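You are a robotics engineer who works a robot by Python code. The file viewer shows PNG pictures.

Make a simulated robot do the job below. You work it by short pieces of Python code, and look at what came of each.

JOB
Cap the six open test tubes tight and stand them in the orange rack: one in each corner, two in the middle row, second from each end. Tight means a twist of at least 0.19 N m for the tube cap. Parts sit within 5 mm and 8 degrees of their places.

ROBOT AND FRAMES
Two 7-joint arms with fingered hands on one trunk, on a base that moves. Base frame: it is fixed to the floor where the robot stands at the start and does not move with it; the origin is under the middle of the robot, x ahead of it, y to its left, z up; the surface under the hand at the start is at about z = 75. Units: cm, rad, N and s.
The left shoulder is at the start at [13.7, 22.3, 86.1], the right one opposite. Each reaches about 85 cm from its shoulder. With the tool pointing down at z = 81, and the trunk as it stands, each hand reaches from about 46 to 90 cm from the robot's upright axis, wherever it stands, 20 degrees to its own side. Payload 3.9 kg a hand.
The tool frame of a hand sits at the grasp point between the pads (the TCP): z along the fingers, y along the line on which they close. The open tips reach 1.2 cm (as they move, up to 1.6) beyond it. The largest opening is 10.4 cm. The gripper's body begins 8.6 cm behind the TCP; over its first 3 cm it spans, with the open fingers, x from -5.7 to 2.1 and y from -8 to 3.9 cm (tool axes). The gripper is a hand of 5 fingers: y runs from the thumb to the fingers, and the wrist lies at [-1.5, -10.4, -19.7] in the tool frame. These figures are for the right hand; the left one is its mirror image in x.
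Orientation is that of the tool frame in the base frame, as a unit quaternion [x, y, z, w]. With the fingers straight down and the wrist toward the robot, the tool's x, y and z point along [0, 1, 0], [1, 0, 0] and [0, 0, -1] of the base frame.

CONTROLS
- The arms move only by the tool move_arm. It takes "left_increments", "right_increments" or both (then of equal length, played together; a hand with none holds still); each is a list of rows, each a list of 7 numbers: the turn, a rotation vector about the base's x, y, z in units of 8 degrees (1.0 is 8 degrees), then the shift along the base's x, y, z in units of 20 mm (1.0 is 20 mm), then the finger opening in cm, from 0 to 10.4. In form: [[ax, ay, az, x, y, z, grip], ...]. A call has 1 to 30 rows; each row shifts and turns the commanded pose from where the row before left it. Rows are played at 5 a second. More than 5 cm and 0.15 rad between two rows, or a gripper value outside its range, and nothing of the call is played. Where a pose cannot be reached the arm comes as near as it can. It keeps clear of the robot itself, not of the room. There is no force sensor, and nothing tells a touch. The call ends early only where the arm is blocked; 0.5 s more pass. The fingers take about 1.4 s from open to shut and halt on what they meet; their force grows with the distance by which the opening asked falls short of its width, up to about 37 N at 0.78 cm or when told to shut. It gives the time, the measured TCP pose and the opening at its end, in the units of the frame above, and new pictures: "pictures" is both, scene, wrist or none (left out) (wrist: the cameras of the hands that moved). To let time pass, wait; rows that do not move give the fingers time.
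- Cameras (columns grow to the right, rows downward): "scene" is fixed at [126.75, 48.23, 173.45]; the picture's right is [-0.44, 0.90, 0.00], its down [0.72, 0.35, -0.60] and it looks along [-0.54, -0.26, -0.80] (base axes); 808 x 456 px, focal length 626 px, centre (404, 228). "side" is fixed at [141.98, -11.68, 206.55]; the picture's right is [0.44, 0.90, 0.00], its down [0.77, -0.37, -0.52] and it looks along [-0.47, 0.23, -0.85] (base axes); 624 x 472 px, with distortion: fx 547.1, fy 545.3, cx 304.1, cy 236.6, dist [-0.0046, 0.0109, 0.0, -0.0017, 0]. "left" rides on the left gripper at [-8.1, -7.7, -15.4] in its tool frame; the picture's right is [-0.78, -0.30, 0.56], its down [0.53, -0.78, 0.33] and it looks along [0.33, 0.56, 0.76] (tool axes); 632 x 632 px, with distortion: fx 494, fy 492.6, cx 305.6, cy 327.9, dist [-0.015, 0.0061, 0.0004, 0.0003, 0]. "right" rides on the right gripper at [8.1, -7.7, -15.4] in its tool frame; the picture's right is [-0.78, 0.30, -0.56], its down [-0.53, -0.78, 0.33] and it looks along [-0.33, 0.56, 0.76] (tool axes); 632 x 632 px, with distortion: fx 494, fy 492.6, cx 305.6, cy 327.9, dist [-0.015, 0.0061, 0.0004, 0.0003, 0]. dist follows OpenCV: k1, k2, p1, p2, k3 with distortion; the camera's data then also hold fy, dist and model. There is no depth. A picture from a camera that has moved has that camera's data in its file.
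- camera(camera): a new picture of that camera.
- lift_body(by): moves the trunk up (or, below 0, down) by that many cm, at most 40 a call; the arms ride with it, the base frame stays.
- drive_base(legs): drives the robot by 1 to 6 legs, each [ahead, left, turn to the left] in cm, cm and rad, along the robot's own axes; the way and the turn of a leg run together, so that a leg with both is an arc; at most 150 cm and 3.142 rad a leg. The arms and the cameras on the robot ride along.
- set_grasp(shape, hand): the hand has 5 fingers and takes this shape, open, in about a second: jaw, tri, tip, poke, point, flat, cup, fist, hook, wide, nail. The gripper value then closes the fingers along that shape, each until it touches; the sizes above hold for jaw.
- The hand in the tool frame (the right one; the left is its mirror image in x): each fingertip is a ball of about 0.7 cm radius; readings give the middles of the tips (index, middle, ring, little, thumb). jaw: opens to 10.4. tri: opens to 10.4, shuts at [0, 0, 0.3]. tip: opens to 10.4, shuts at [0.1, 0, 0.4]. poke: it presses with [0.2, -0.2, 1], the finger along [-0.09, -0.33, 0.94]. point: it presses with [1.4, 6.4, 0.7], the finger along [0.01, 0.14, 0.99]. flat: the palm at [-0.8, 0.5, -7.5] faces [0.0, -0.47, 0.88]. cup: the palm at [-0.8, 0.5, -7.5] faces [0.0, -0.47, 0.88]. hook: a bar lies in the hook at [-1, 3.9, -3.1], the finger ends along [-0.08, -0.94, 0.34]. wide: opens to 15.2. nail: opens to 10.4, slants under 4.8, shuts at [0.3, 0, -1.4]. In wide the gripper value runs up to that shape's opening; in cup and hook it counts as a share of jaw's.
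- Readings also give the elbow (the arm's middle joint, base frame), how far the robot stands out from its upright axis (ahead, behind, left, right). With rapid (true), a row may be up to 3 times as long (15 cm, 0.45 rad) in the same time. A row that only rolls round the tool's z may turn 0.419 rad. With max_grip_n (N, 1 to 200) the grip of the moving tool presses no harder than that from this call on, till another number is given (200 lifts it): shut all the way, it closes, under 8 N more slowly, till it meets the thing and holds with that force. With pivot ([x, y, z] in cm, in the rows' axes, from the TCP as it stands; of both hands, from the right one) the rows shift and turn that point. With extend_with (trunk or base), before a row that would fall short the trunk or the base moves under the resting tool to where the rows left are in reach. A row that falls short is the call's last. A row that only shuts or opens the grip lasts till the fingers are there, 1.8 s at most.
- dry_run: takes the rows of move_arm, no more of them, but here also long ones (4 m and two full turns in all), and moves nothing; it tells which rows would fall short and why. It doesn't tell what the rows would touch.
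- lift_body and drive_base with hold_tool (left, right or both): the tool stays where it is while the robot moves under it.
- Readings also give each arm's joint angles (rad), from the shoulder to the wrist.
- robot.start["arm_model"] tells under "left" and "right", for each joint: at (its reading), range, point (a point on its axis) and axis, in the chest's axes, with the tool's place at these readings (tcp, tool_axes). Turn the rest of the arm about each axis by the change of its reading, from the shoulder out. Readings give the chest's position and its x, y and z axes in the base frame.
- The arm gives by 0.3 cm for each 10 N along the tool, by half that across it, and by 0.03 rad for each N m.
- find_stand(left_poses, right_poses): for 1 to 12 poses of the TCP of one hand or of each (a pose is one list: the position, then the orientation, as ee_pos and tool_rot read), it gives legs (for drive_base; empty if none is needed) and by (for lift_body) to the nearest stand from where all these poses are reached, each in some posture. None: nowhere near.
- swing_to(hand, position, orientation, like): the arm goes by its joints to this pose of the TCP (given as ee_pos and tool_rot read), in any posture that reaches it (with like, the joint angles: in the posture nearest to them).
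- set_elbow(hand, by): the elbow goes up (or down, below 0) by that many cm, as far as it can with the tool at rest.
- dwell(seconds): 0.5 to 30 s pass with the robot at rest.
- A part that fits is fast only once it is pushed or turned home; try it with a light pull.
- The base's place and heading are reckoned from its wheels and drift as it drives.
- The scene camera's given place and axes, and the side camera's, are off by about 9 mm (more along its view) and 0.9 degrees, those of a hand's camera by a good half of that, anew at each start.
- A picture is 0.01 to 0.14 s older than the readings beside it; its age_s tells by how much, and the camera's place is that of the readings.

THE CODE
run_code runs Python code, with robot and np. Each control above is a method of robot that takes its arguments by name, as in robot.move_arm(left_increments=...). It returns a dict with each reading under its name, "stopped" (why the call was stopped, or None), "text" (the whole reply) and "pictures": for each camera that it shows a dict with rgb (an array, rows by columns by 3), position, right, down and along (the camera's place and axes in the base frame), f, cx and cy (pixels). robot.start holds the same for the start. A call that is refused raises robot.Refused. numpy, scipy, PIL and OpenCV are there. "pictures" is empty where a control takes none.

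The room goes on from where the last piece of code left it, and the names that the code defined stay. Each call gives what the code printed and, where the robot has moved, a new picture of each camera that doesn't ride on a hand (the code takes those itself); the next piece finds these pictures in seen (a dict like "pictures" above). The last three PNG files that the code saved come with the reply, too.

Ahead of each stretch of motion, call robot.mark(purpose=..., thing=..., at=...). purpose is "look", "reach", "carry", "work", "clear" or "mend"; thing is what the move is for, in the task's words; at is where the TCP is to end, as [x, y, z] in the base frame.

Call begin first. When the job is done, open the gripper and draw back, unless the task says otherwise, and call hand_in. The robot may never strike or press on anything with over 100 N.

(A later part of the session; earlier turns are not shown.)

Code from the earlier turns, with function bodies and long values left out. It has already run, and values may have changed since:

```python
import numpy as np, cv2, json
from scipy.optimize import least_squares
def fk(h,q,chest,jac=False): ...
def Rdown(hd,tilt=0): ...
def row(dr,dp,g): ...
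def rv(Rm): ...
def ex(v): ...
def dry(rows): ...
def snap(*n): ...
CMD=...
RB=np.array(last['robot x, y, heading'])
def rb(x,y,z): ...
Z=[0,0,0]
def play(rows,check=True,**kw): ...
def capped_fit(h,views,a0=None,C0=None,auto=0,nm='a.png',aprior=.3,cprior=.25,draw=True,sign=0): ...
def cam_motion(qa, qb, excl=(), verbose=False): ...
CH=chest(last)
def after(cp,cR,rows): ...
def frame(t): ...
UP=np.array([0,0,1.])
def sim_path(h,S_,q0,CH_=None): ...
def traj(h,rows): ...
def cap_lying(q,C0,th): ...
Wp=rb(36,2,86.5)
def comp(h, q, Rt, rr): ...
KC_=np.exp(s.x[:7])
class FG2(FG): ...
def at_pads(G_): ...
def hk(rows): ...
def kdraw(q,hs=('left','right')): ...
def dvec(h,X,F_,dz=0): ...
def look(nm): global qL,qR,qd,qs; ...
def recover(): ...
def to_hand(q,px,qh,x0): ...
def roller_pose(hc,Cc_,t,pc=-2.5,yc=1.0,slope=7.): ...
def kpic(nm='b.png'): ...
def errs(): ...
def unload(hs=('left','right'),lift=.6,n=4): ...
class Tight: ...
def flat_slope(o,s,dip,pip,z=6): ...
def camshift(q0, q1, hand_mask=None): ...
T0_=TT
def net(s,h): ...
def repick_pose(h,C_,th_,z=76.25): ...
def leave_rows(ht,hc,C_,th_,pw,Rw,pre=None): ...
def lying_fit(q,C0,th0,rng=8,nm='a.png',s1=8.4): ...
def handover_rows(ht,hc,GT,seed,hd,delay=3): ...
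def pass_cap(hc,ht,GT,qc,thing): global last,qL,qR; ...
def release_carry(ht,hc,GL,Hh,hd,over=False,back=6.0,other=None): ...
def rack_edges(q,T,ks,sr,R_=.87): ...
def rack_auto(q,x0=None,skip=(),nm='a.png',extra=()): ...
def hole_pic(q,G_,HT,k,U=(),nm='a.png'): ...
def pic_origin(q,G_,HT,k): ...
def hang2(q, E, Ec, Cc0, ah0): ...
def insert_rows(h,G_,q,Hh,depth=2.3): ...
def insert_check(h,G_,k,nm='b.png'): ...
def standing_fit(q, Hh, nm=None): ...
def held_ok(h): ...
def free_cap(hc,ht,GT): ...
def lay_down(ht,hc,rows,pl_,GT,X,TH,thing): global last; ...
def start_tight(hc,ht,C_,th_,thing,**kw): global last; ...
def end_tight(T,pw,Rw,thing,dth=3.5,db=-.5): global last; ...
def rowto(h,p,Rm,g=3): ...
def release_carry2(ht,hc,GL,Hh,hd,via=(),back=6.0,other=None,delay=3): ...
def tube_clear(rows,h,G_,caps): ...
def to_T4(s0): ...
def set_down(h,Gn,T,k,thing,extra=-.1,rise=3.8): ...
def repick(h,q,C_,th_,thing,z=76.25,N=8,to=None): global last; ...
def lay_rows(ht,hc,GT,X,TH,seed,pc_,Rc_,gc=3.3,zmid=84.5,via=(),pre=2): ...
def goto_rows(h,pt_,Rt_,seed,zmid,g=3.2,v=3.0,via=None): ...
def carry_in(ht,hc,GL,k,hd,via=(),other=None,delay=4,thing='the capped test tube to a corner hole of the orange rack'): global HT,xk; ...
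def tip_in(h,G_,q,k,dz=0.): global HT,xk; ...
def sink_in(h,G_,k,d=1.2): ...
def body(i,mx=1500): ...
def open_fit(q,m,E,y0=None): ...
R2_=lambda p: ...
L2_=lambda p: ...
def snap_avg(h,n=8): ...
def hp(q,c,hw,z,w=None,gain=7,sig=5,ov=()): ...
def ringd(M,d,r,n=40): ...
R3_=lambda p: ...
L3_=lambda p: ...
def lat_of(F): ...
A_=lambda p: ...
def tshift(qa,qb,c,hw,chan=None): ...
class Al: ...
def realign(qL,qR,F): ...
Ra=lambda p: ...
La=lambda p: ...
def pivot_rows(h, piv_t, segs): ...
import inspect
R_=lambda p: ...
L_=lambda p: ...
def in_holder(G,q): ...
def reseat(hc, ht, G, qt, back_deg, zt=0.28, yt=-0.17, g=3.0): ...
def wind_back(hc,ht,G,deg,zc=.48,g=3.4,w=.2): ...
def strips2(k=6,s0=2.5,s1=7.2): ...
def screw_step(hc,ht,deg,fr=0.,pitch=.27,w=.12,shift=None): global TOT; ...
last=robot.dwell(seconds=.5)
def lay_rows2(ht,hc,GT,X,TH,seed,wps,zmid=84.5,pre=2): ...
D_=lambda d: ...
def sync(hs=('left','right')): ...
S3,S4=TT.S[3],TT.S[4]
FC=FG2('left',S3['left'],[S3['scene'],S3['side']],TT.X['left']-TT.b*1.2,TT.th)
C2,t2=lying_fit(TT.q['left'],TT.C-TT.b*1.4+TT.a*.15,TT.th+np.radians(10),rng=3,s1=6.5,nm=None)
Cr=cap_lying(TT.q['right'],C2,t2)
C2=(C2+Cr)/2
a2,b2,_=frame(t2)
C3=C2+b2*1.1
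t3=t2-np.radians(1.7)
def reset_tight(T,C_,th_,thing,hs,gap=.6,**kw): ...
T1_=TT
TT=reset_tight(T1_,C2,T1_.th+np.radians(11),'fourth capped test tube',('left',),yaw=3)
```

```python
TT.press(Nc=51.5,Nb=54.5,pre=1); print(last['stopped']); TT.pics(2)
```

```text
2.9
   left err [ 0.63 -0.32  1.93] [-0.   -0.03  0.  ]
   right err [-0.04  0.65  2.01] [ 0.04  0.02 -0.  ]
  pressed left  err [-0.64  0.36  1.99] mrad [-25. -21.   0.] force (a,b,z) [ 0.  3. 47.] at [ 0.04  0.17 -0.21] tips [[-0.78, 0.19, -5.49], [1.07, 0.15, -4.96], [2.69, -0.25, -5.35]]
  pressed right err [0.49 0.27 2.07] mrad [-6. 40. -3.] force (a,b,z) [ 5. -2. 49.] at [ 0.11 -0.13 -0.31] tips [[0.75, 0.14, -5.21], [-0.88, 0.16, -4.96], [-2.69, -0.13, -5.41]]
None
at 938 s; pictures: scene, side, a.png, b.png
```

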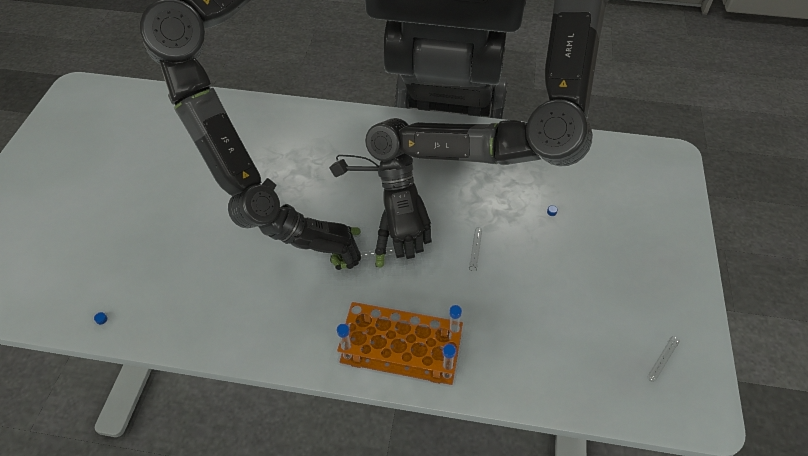

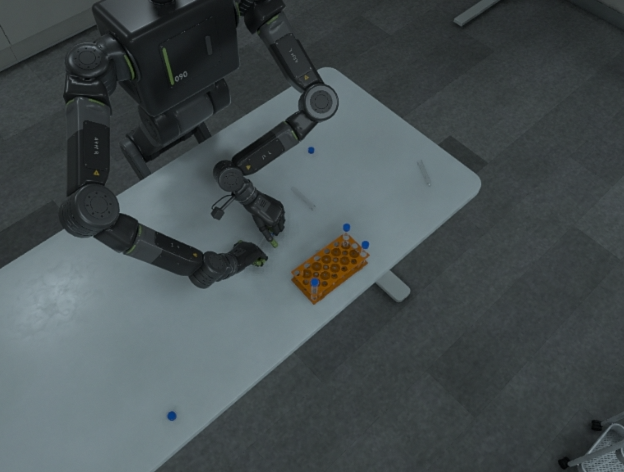

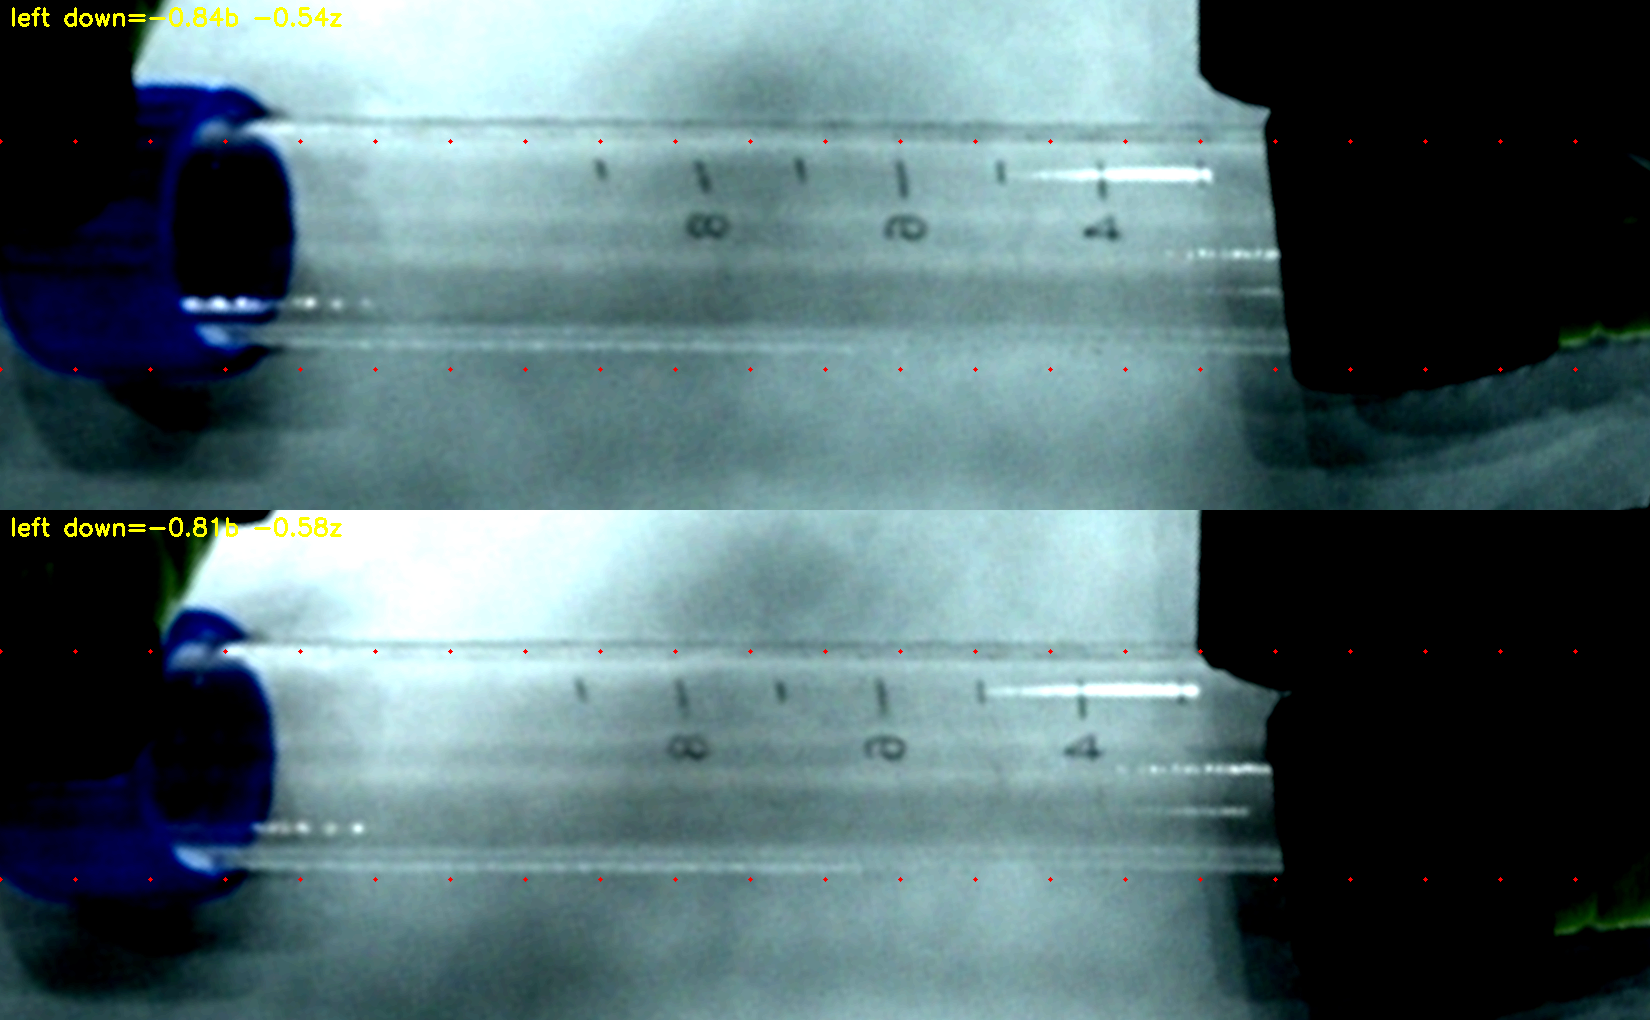

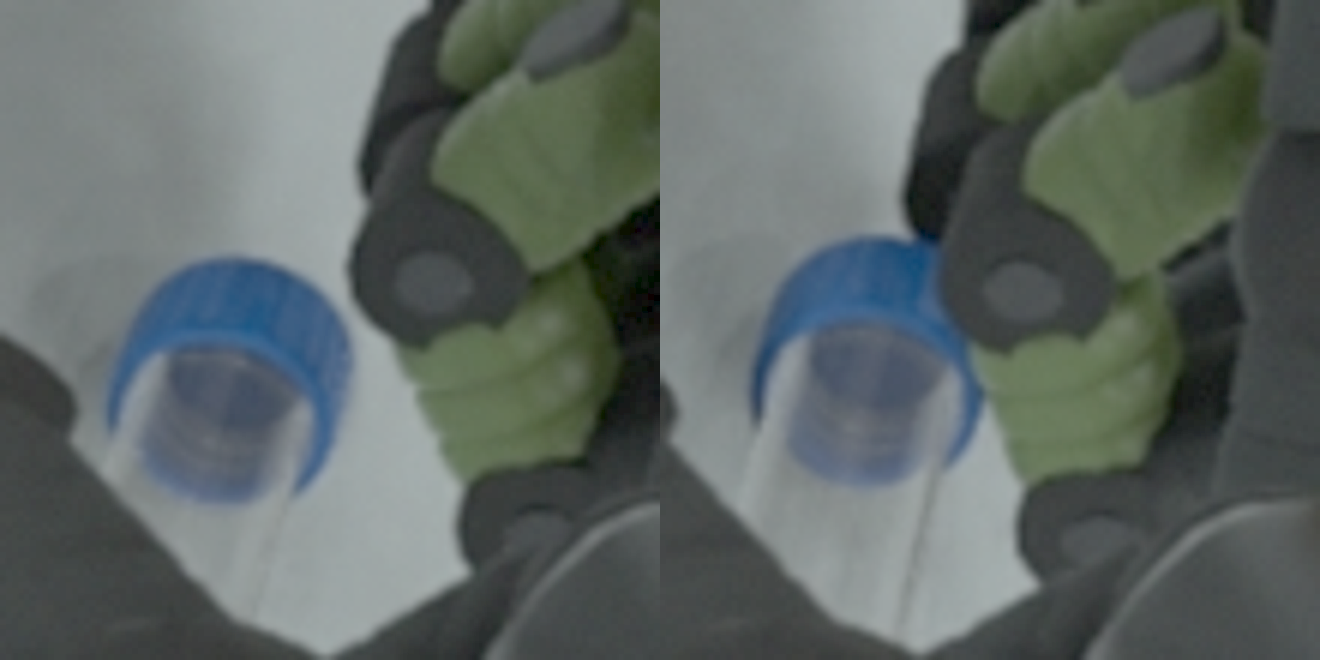

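```python
TT.roll(Fb=18,db=.15,dc=1.05,ub=-.06); print(last['stopped']); TT.pics(2)
S1_,S2_=TT.S[1],TT.S[2]
for h in('left','right'):
    FC=FG2(h,S1_[h],[S1_['scene'],S1_['side']],TT.X[h],TT.th); FC.z['cp']=S1_['cmd'][h][0]; print(h,list(FC.z.keys()))
```

```text
right err [-0.65  0.1   2.21] [0.05 0.02 0.01]
   left err [0.97 0.13 2.2 ] [-0.   -0.04  0.01]
  rolled left  err [-0.47  0.9   2.22] mrad [-35. -26.  10.] force (a,b,z) [ 3. 13. 54.] at [-0.02 -1.06 -0.03] tips [[-0.71, 0.01, -5.29], [1.07, 0.15, -4.96], [2.69, -0.25, -5.35]]
  rolled right err [ 0.5  -0.39  2.15] mrad [-14.  49.  16.] force (a,b,z) [  5. -20.  53.] at [ 0.17 -0.29 -0.29] tips [[0.79, 0.23, -5.19], [-1.04, 0.08, -5.08], [-2.69, -0.13, -5.41]]
None
left ['p', 'R', 'pf', 'Rf', 'cp', 'cR']
right ['p', 'R', 'pf', 'Rf', 'cp', 'cR']
at 940 s; pictures: scene, side, a.png, b.png
```

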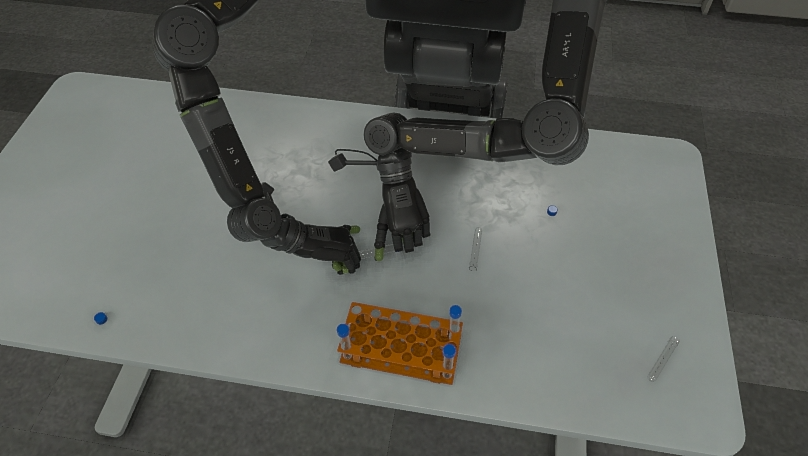

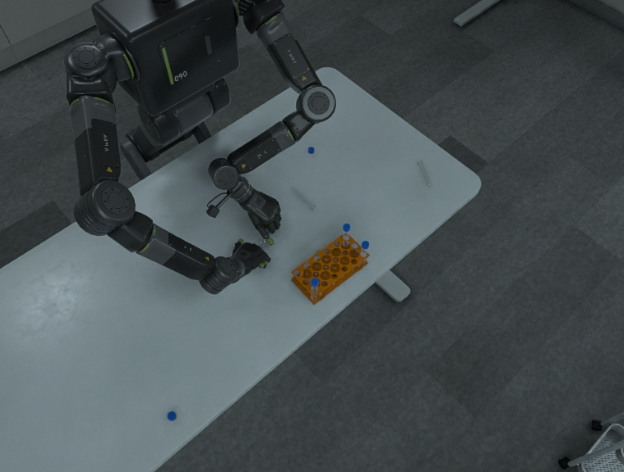

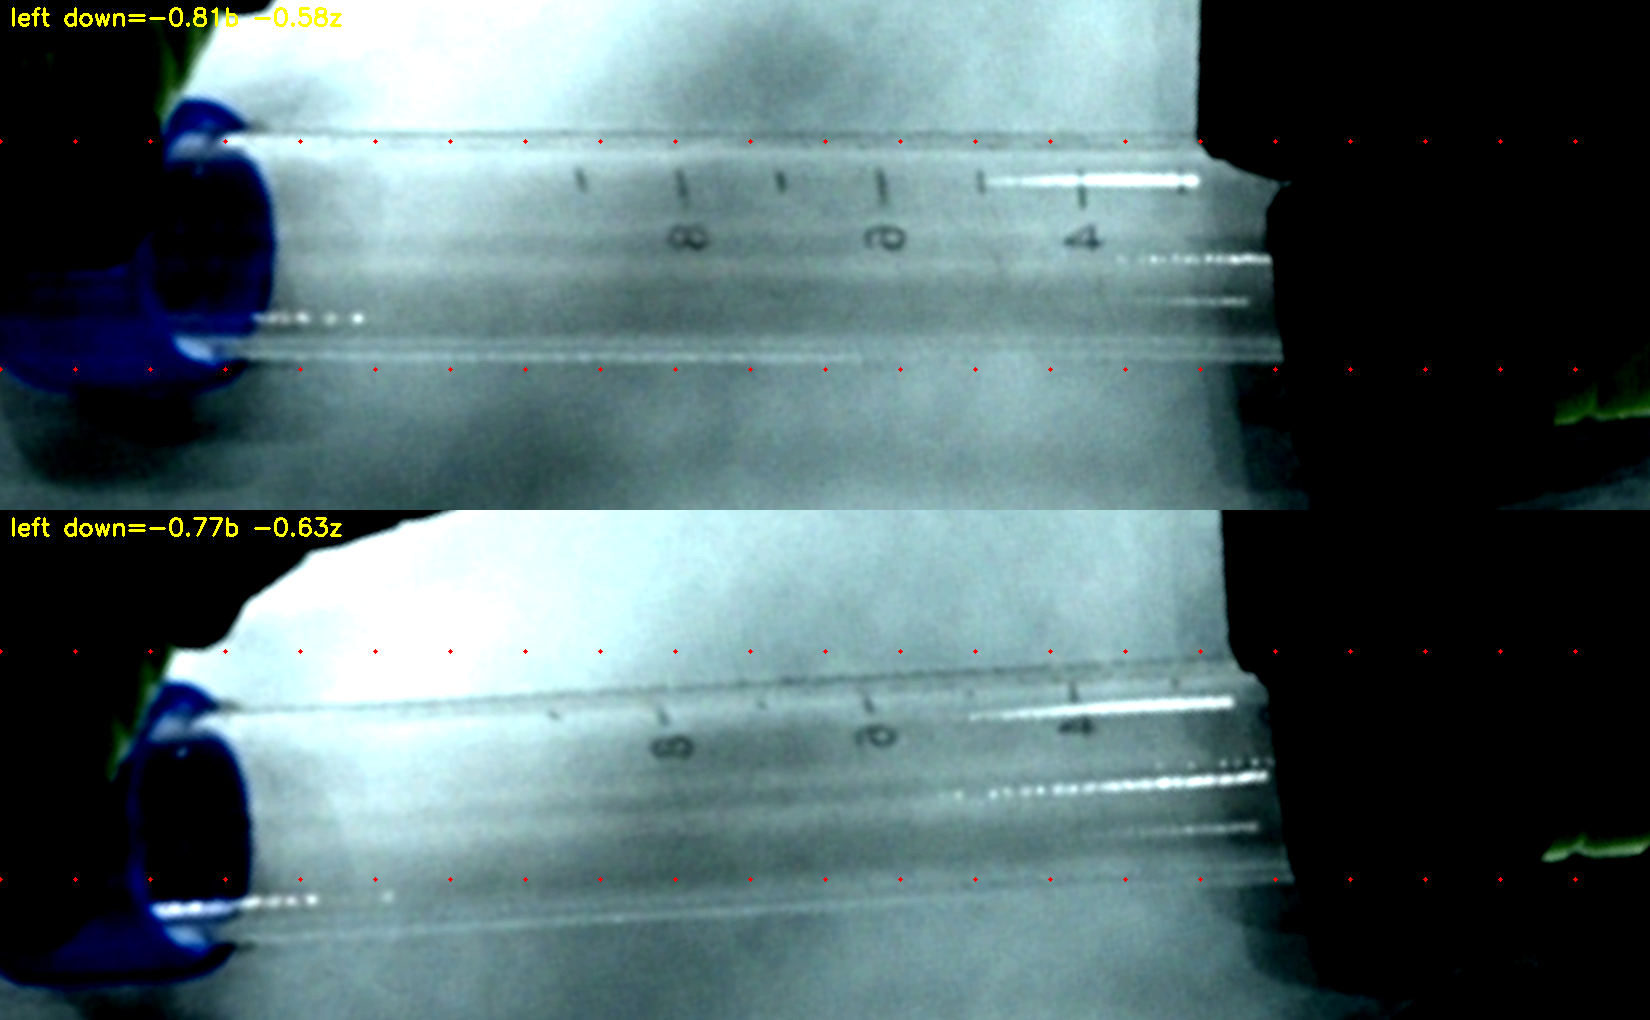

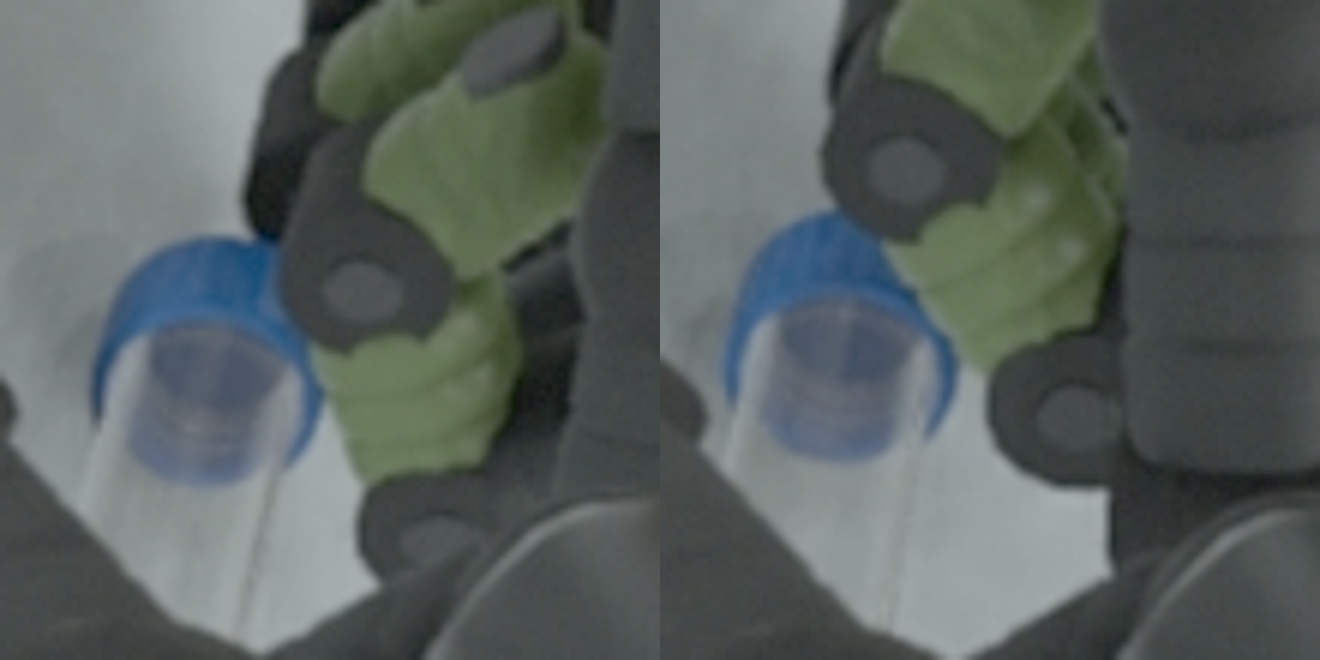

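```python
def brake_off(T,thing):
    qa=snap_avg(T.hc,4); Sa=T.q; rows=T.off(lift=.5)
    robot.mark(purpose='clear',thing='lift the brake off the '+thing,at=[float(v) for v in T.q[T.ht]['tool'][0]+UP*.7])
    play({T.ht:rows[T.ht]},free=False); T.snap(); T.errs('brake off'); qb=snap_avg(T.hc,4)
    X=T.X[T.hc]-T.b*.7; x=cam_motion(qa,qb,verbose=True); d=x[3:]*.1+np.cross(x[:3]*1e-3,X-qa['tool'][0]); print('roller moved (a,b,z)',T.B@d,'force change',np.linalg.solve(-T.D(T.hc),d))
    FC=FG2(T.hc,Sa[T.hc],[Sa['scene'],Sa['side']],X,T.th); FC(T.q[T.hc],[T.q['scene'],T.q['side']],'cap hand'); T.pics(2)
brake_off(TT,'fourth tube')
```

```text
right err [ 0.01  0.06 -0.02] [0. 0. 0.]
  brake off left  err [-0.42  0.39  2.19] mrad [-39. -29.   4.] force (a,b,z) [ 8.  1. 56.] at [ 0.03 -1.57 -0.06] tips [[-0.76, 0.13, -5.31], [1.07, 0.15, -4.96], [2.69, -0.25, -5.35]]
  brake off right err [0.11 0.02 0.02] mrad [-2.  2.  2.] force (a,b,z) [ 2. -0.  1.] at [ 0.27 -0.27  0.38] tips [[0.72, 0.08, -5.17], [-1.13, 0.1, -4.97], [-2.69, -0.13, -5.41]]
94 features, resid 0.32 sd [0.48 0.81 0.2  0.13 0.19 0.11]
roller moved (a,b,z) [-0.05 -0.18 -0.02] force change [ 0.06 -3.84 -0.23]
cap hand give mm [ 0.8 -5.3  0.2] mrad [-6.8 -3.8 -5.3] | N by pose [  6.1 -13.7   3.4] 10 both [  3.9 -10.5   1.6] twist -0.203 Nm
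at 943 s; pictures: scene, side, a.png, b.png
```

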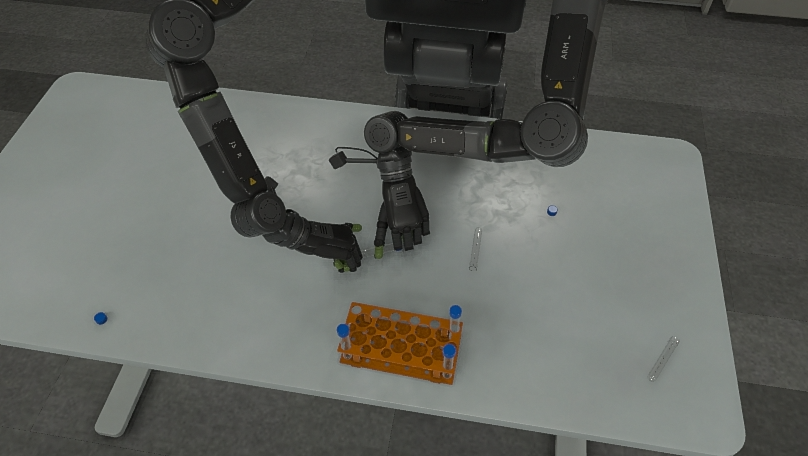

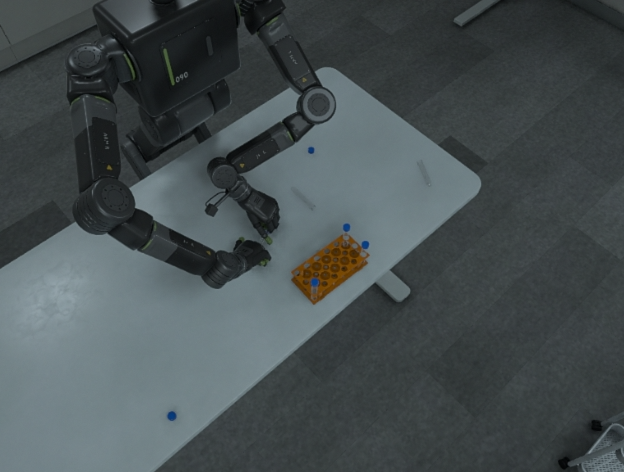

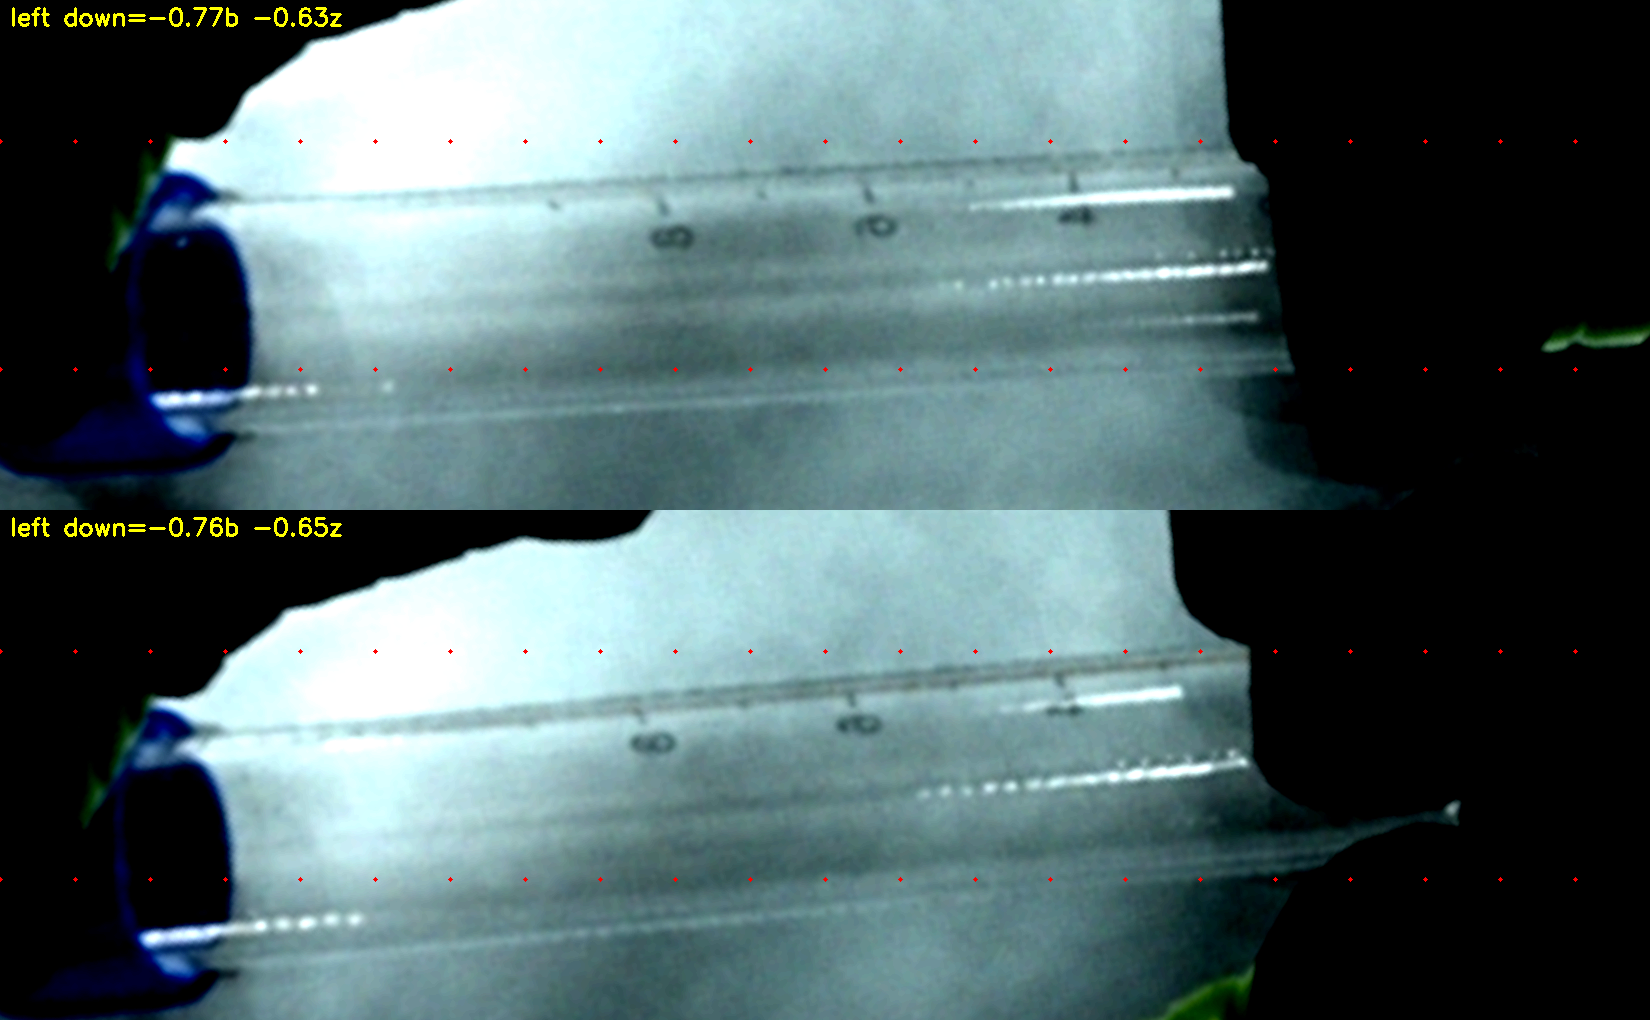

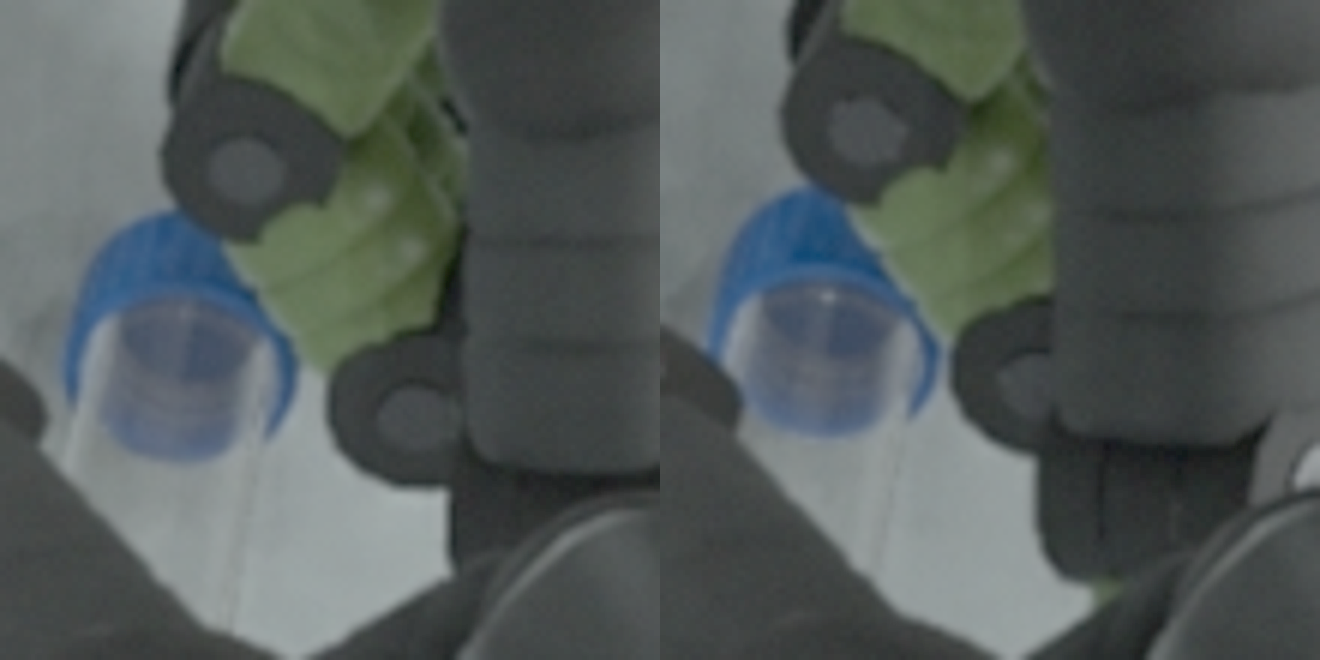

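```python
print(KC_)
def chest_of(s): return (np.array(s['chest position']),np.array(s['chest axes']).T)
print(type(CH),[np.round(c_,3) for c_ in CH])
def parts(h,sa,sb,B,X):
    qa,qb=np.array(sa[h+'_joint angles']),np.array(sb[h+'_joint angles']); pa,Ra,_=fk(h,qa,CH); pb,Rb,_=fk(h,qb,CH)
    pa2,_,_=fk(h,qa,chest_of(sa)); pb2,_,_=fk(h,qb,chest_of(sb))
    J=fk(h,qa,CH,jac=True)[3].copy(); J[:3]/=100
    print(h,'dq mrad',np.round((qb-qa)*1e3),'joint part mm',np.round(B@(pb-pa)*10,1),'with chest',np.round(B@(pb2-pa2)*10,1),'read',np.round(B@(np.array(sb[h+'_ee_pos'])-sa[h+'_ee_pos'])*10,1))
    W=np.r_[B[1],np.cross((X-pa)/100,B[1])]; print('   model dq per -10 N b',np.round(-10*KC_*(J.T@W)),'torques',np.round(-10*J.T@W,2))
for T_,i,j in((T1_,3,4),(TT,2,3)): parts('left',T_.S[i]['left']['state'],T_.S[j]['left']['state'],T_.B,T_.X['left'])
try: parts('left',T0_.S[1]['left']['state'],T0_.S[2]['left']['state'],T0_.B,T0_.X['left'])
except Exception as e: print(e)
for T_ in (T1_,TT): parts('left',T_.S[0]['left']['state'],T_.S[1]['left']['state'],T_.B,T_.X['left']); print(T_.B@(T_.S[1]['cmd']['left'][0]-T_.S[0]['cmd']['left'][0])*10)
```

```text
[0.31 1.14 0.47 0.14 2.81 1.57 0.57]
<class 'tuple'> [array([ 27.32,   9.69, 121.02]), array([[ 0.96, -0.26,  0.02],
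       [ 0.26,  0.96,  0.  ],
       [-0.02,  0.  ,  1.  ]])]
left dq mrad [ -6.  -3.  -8.  16. -14. -15.  14.] joint part mm [-0.5 -6.3  0.8] with chest [-0.2 -2.6 -1.1] read [-1.5 -3.5  0.5]
   model dq per -10 N b [-1. -3. -1.  0.  4.  1. -0.] torques [-4.33 -2.95 -1.47  3.21  1.37  0.75 -0.15]
left dq mrad [ -5.  -3. -10.  16. -13. -16.  14.] joint part mm [ 1.2 -5.6  0.9] with chest [-0.6 -4.2 -0.7] read [ 1.  -5.5 -1. ]
   model dq per -10 N b [-1. -4. -0.  0.  4.  1. -0.] torques [-4.11 -3.8  -1.02  3.18  1.3   0.9  -0.16]
left dq mrad [ -5.  -7. -12.  16. -12. -18.  14.] joint part mm [ 0.7 -7.2  1.3] with chest [-1.5 -6.5 -1. ] read [-0.9 -5.5 -1.5]
   model dq per -10 N b [-1. -5. -0.  0.  4.  1. -0.] torques [-3.98 -4.08 -1.01  3.14  1.26  0.96 -0.15]
left dq mrad [-34.   0. -12. -37. -61.  33.  19.] joint part mm [ -1.4   3.3 -14.6] with chest [ -0.5  -0.5 -12. ] read [ -0.4   0.1 -11.1]
   model dq per -10 N b [-1. -3. -1.  0.  4.  1. -0.] torques [-4.33 -3.   -1.43  3.34  1.54  0.76 -0.18]
[  5.8   -3.55 -28.19]
left dq mrad [-25.   0. -12. -32. -52.  32.  11.] joint part mm [ -2.3   4.  -12.1] with chest [-0.4  0.4 -9.8] read [ 1.1  1.3 -9.7]
   model dq per -10 N b [-1. -4. -0.  0.  4.  1. -0.] torques [-4.11 -3.83 -0.98  3.23  1.44  0.93 -0.19]
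[  6.44  -1.8  -28.05]
at 943 s; pictures: none, as the robot has not moved
```

```python
DAT=[]
for nm_,T_ in(('T4',T0_),('T0a',T1_),('T0b',TT)):
    for k,S_ in enumerate(T_.S):
        for h in('left','right'):
            q=S_[h]; p,Rm=q['tool']; pc_,Rc_=S_['cmd'][h]; e=p-pc_; w=rv(Rm@Rc_.T)
            if e[2]<1: continue
            X=T_.X[h].copy()
            if h=='left': X=X+T_.b*(T_.b@(p-T_.P[h][0]))*.5
            else: X=X+(p-T_.P[h][0])*[1,1,0]*0
            DAT.append(dict(n=nm_,k=k,h=h,q=np.array(q['state'][h+'_joint angles']),R=Rm,r=X-p,e=e*10,w=w*1e3,B=T_.B))
print(len(DAT))
def compK(D,K,dr=np.zeros(3),kc=0):
    J=fk(D['h'],D['q'],CH,jac=True)[3].copy(); J[:3]/=100; z=D['R'][:,2]; o=[]
    for F_ in np.eye(3):
        W=np.r_[F_,np.cross((D['r']+dr)/100,F_)]; o.append(np.r_[.15*F_+.15*z*(z@F_),30*W[3:]]+J@(K*(J.T@W)))
    return np.array(o).T
def fitK(mk,x0,name,sr=.2):
    n0=len(x0); keys=sorted({(D['n'],D['h']) for D in DAT})
    def un(x):
        K=mk(x[:n0]); out=[]
        for D in DAT:
            i=keys.index((D['n'],D['h'])); dr=D['B'].T@np.r_[x[n0+2*i:n0+2*i+2],0]; C_=compK(D,K,dr); Wt=np.r_[[1/.7]*3,[1/2.5]*3]; y=np.r_[D['e'],D['w']]
            F_=np.linalg.lstsq(C_*Wt[:,None],y*Wt,rcond=None)[0]; out.append((F_,(C_@F_-y)*Wt,C_))
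        return K,out
    s=least_squares(lambda x:np.r_[np.concatenate([o[1] for o in un(x)[1]]),x[n0:]/sr],np.r_[x0,np.zeros(2*len(keys))]); K,out=un(s.x)
    print(name,'K',np.round(K,2),'chi2 %.1f / %d'%(2*s.cost,3*len(DAT)-n0))
    for D,o in zip(DAT,out):
        if D['n']=='T0b' or (D['n']=='T4'): print('   ',D['n'],D['k'],D['h'],np.round(D['B']@o[0],1),'cb %.3f'%(D['B'][1]@o[2][:3]@D['B'][1]))
fitK(lambda x:KC_*x[0],[1.],'scaled old')
fitK(lambda x:np.abs(x)[[0,0,1,1,2,2,2]],[.4,.6,2.],'three groups')
fitK(lambda x:np.abs(x)[[0,0,0,0,1,1,1]],[.5,2.],'two groups')
fitK(lambda x:np.abs(x),KC_.copy(),'free')
```

```text
17
scaled old K [0.26 0.95 0.39 0.12 2.35 1.31 0.48] chi2 203.3 / 50
    T4 0 left [-4.9  2.6 48.8] cb 0.436
    T4 0 right [ 6.8 -1.  48.9] cb 0.329
    T4 1 left [-0.7 14.9 56.5] cb 0.435
    T4 1 right [  8.  -24.3  54.9] cb 0.323
    T4 2 left [ 1.1  1.4 54.3] cb 0.431
    T0b 1 left [-2.4  5.7 48.5] cb 0.419
    T0b 1 right [ 7.6 -0.7 51.9] cb 0.332
    T0b 2 left [ 1.  17.3 55.2] cb 0.417
    T0b 2 right [  7.3 -22.3  57.2] cb 0.322
    T0b 3 left [ 4.3  4.9 54.2] cb 0.414
three groups K [0.43 0.43 0.7  0.7  1.04 1.04 1.04] chi2 137.0 / 48
    T4 0 left [-7.7  0.  46.5] cb 0.412
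    T4 0 right [ 6.5 -0.9 43.9] cb 0.416
    T4 1 left [-1.6 12.7 53.9] cb 0.410
    T4 1 right [  5.1 -22.5  51.3] cb 0.402
    T4 2 left [-1.  -0.2 52.4] cb 0.407
    T0b 1 left [-4.5  3.5 46.2] cb 0.408
    T0b 1 right [ 6.7 -1.1 46.3] cb 0.425
    T0b 2 left [ 0.7 15.1 52.7] cb 0.406
    T0b 2 right [  4.6 -20.2  53. ] cb 0.412
    T0b 3 left [ 2.8  3.5 52.1] cb 0.404
two groups K [0.52 0.52 0.52 0.52 1.03 1.03 1.03] chi2 149.3 / 49
    T4 0 left [-6.9 -0.8 46.5] cb 0.423
    T4 0 right [ 8.6 -0.9 45. ] cb 0.398
    T4 1 left [-0.9 11.4 53.6] cb 0.421
    T4 1 right [  7.5 -23.1  52. ] cb 0.387
    T4 2 left [-0.2 -1.4 52.4] cb 0.418
    T0b 1 left [-4.1  2.6 46.1] cb 0.418
    T0b 1 right [ 8.7 -1.2 47.6] cb 0.407
    T0b 2 left [ 1.1 13.8 52.4] cb 0.415
    T0b 2 right [  7.  -20.7  53.9] cb 0.396
    T0b 3 left [ 3.4  2.3 52.1] cb 0.414
free K [ 0.9   0.22  0.46  0.89  0.36  0.06 17.21] chi2 90.2 / 44
    T4 0 left [-8.2 -6.5 43.7] cb 0.455
    T4 0 right [11.1 -4.4 43.3] cb 0.442
    T4 1 left [-1.9  5.2 48.7] cb 0.452
    T4 1 right [  7.9 -27.4  52. ] cb 0.426
    T4 2 left [-0.5 -6.1 49.9] cb 0.449
    T0b 1 left [-4.8 -2.7 43.3] cb 0.462
    T0b 1 right [10.5 -5.  45.5] cb 0.451
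    T0b 2 left [ 1.4  7.9 48.1] cb 0.459
    T0b 2 right [  7.7 -24.8  53.7] cb 0.442
    T0b 3 left [ 3.6 -2.6 49.4] cb 0.457
at 943 s; pictures: none, as the robot has not moved
```

```python
C2,t2=lying_fit(TT.q['left'],TT.C-TT.b*.8,TT.th+np.radians(6),rng=3,s1=6.5,nm=None); db_=TT.b@(C2-TT.C); print(db_,np.degrees(t2-TT.th))
TT.C=TT.C+TT.a*(TT.a@(C2-TT.C)-.15)
q,CT,thT=end_tight(TT,rb(36,15,92),Rdown(RB[2]-np.radians(20)),'fourth capped test tube',dth=np.degrees(t2-TT.th),db=db_); print(CT,np.degrees(thT))
```

```text
cap [64.89 16.78 76.09] th 132.8
-0.809231354151361 7.20000000000001
14 10 every row is in reach [ 2.9  2.7  2.6  2.5  2.4  2.4  2.4  3.3  4.9  6.3  7.8  9.4 11.  12.9 14.2 14.7 14.1 13.6 13.3 12.9]
[ 1.62  0.44 -2.43  2.03  0.25 -0.83  1.9   1.  ] [ 1.53  0.99 -1.9   2.38  0.63 -1.09  1.31  1.  ]
   right err [0.11 0.25 0.04] [ 0.   -0.    0.01]
   left err [-0.08  0.08 -0.07] [0.   0.   0.01]
cap [65.21 16.9  76.09] th 131.0
[65.21 16.9  76.09] 130.98231111437525
at 949 s; pictures: scene, side, b.png
```

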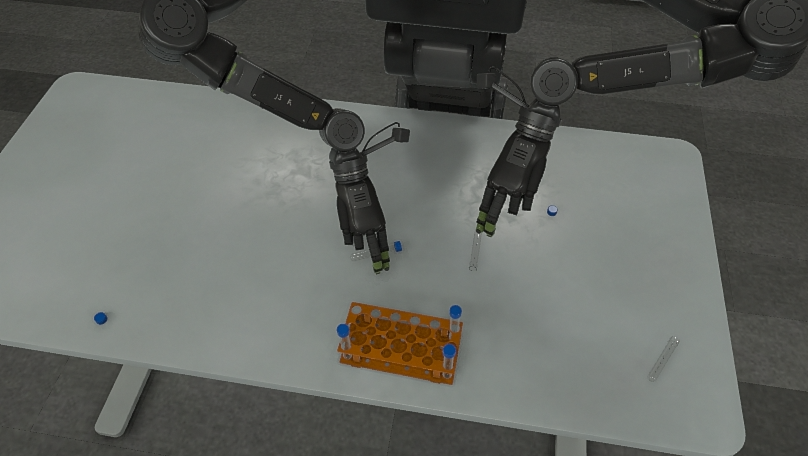

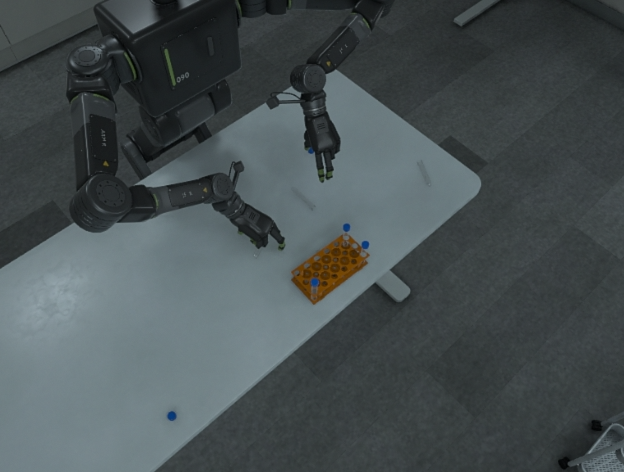

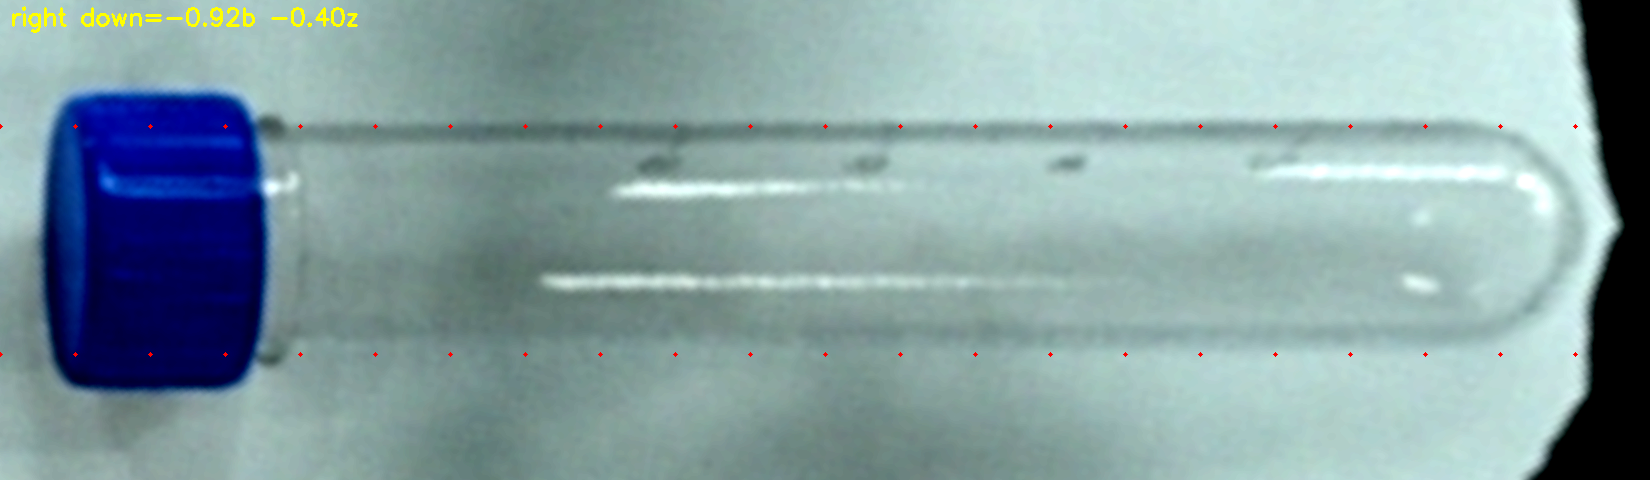

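```python
GT=repick('right',q,CT,thT+np.radians(.3),'fourth capped test tube'); ok=held_ok('right')
if ok: rows=handover_rows('right','left',GT,[.2,.7,-1.1,1.84,.95,.35,1.1],-45)
```

```text
right err [0.22 0.22 0.04] [ 0. -0.  0.]
   right err [0.22 0.21 0.04] [ 0. -0.  0.]
   right err [-0.01  0.07  0.08] [ 0. -0.  0.]
   right w 1.27 I [0.97, 1.26, 0.4] M [-0.88, 1.3, 0.38] T [0.0, -1.22, 0.29]
cap in hand [ 5.01 -0.03 -0.13] axis in hand [-1.   -0.    0.04] sd [0.04 0.09 0.17 0.01 0.01] 
  C [65.09 16.75 78.98] a [-0.66  0.75  0.04] (87.8 deg off vertical) bottom [71.3   9.7  78.62] off [-0.07] cost 5.5/92
[ 0.   -0.05  0.06]
pad gap 2.50
[ 0.05  0.57 -0.88  1.83  1.06  0.17  0.88] True
16 9 every row is in reach [13.7 13.5 13.4 13.6 14.2 14.1 13.3 12.7 12.  10.8  8.9  7.3  5.9  4.4  2.8  1.9  2.   2.2] 77.67098166200914
[ 1.63  0.62 -1.85  2.23  0.87 -0.96  1.07  1.  ]
at 955 s; pictures: scene, side, a.png
```

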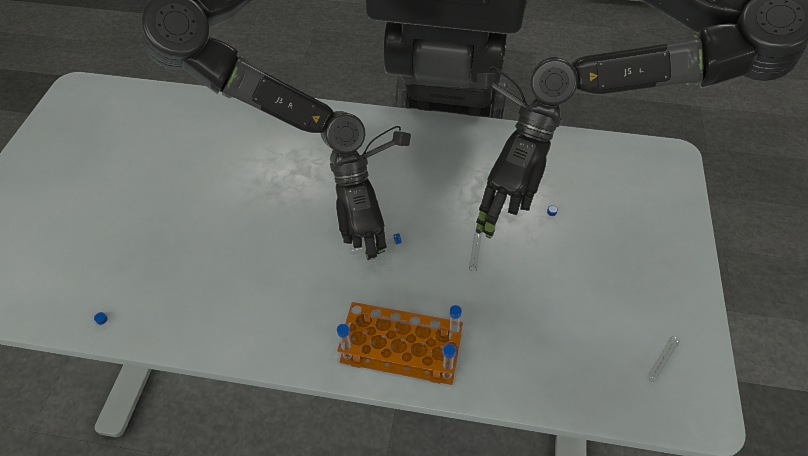

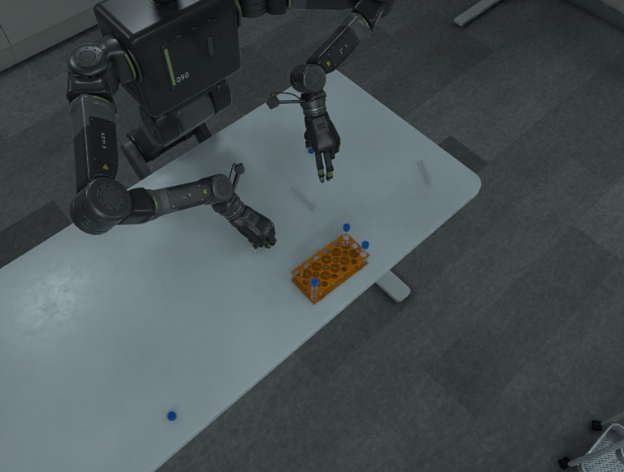

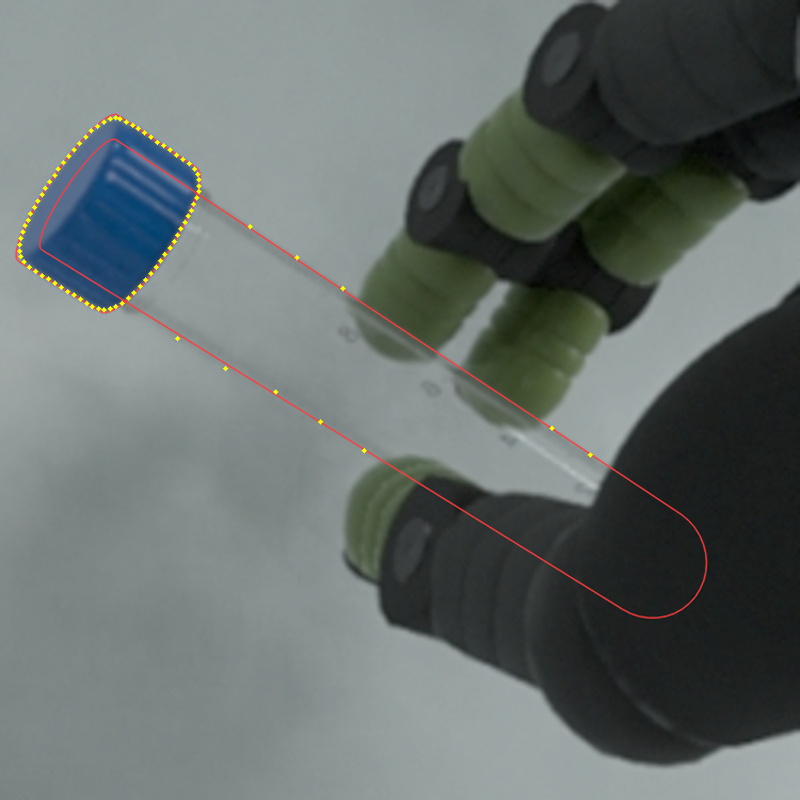

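```python
rows=handover_rows('right','left',GT,[.2,.7,-1.1,1.84,.95,.35,1.1],-20)
robot.mark(purpose='carry',thing='fourth capped test tube (upright, to the other hand)',at=[float(v) for v in Wp])
play(rows); held_ok('right'); qt,qc=snap('right','left')
GT=capped_fit('right',[(qt,None),(qc,None)],a0=GT['ah'],C0=GT['Cc'],cprior=.25,aprior=.04,auto=2); print(at_pads(GT))
```

```text
[ 0.05  0.57 -0.88  1.83  1.06  0.17  0.88] True
16 9 every row is in reach [13.7 13.5 13.4 13.6 14.2 14.1 13.3 12.7 12.  10.8  9.1  7.6  6.3  4.8  3.2  2.2  2.1  2.2] 77.67098166200914
[ 1.57  0.5  -1.79  2.27  0.76 -1.35  1.55  1.  ]
   right err [ 0.09  0.03 -0.05] [-0.   -0.   -0.01]
   left err [0.05 0.11 0.04] [ 0. -0. -0.]
pad gap 2.47
cap in hand [5.   0.07 0.18] axis in hand [-1.   -0.02  0.02] sd [0.03 0.07 0.14 0.01 0.01] 
  C [63.96 21.71 91.51] a [0.01 0.02 1.  ] (1.3 deg off vertical) bottom [63.87 21.52 82.11] off [-0.09 -0.2  -0.05  0.34  0.01] cost 13.7/154
[ 0.   -0.01  0.3 ]
at 960 s; pictures: scene, side, a.png
```

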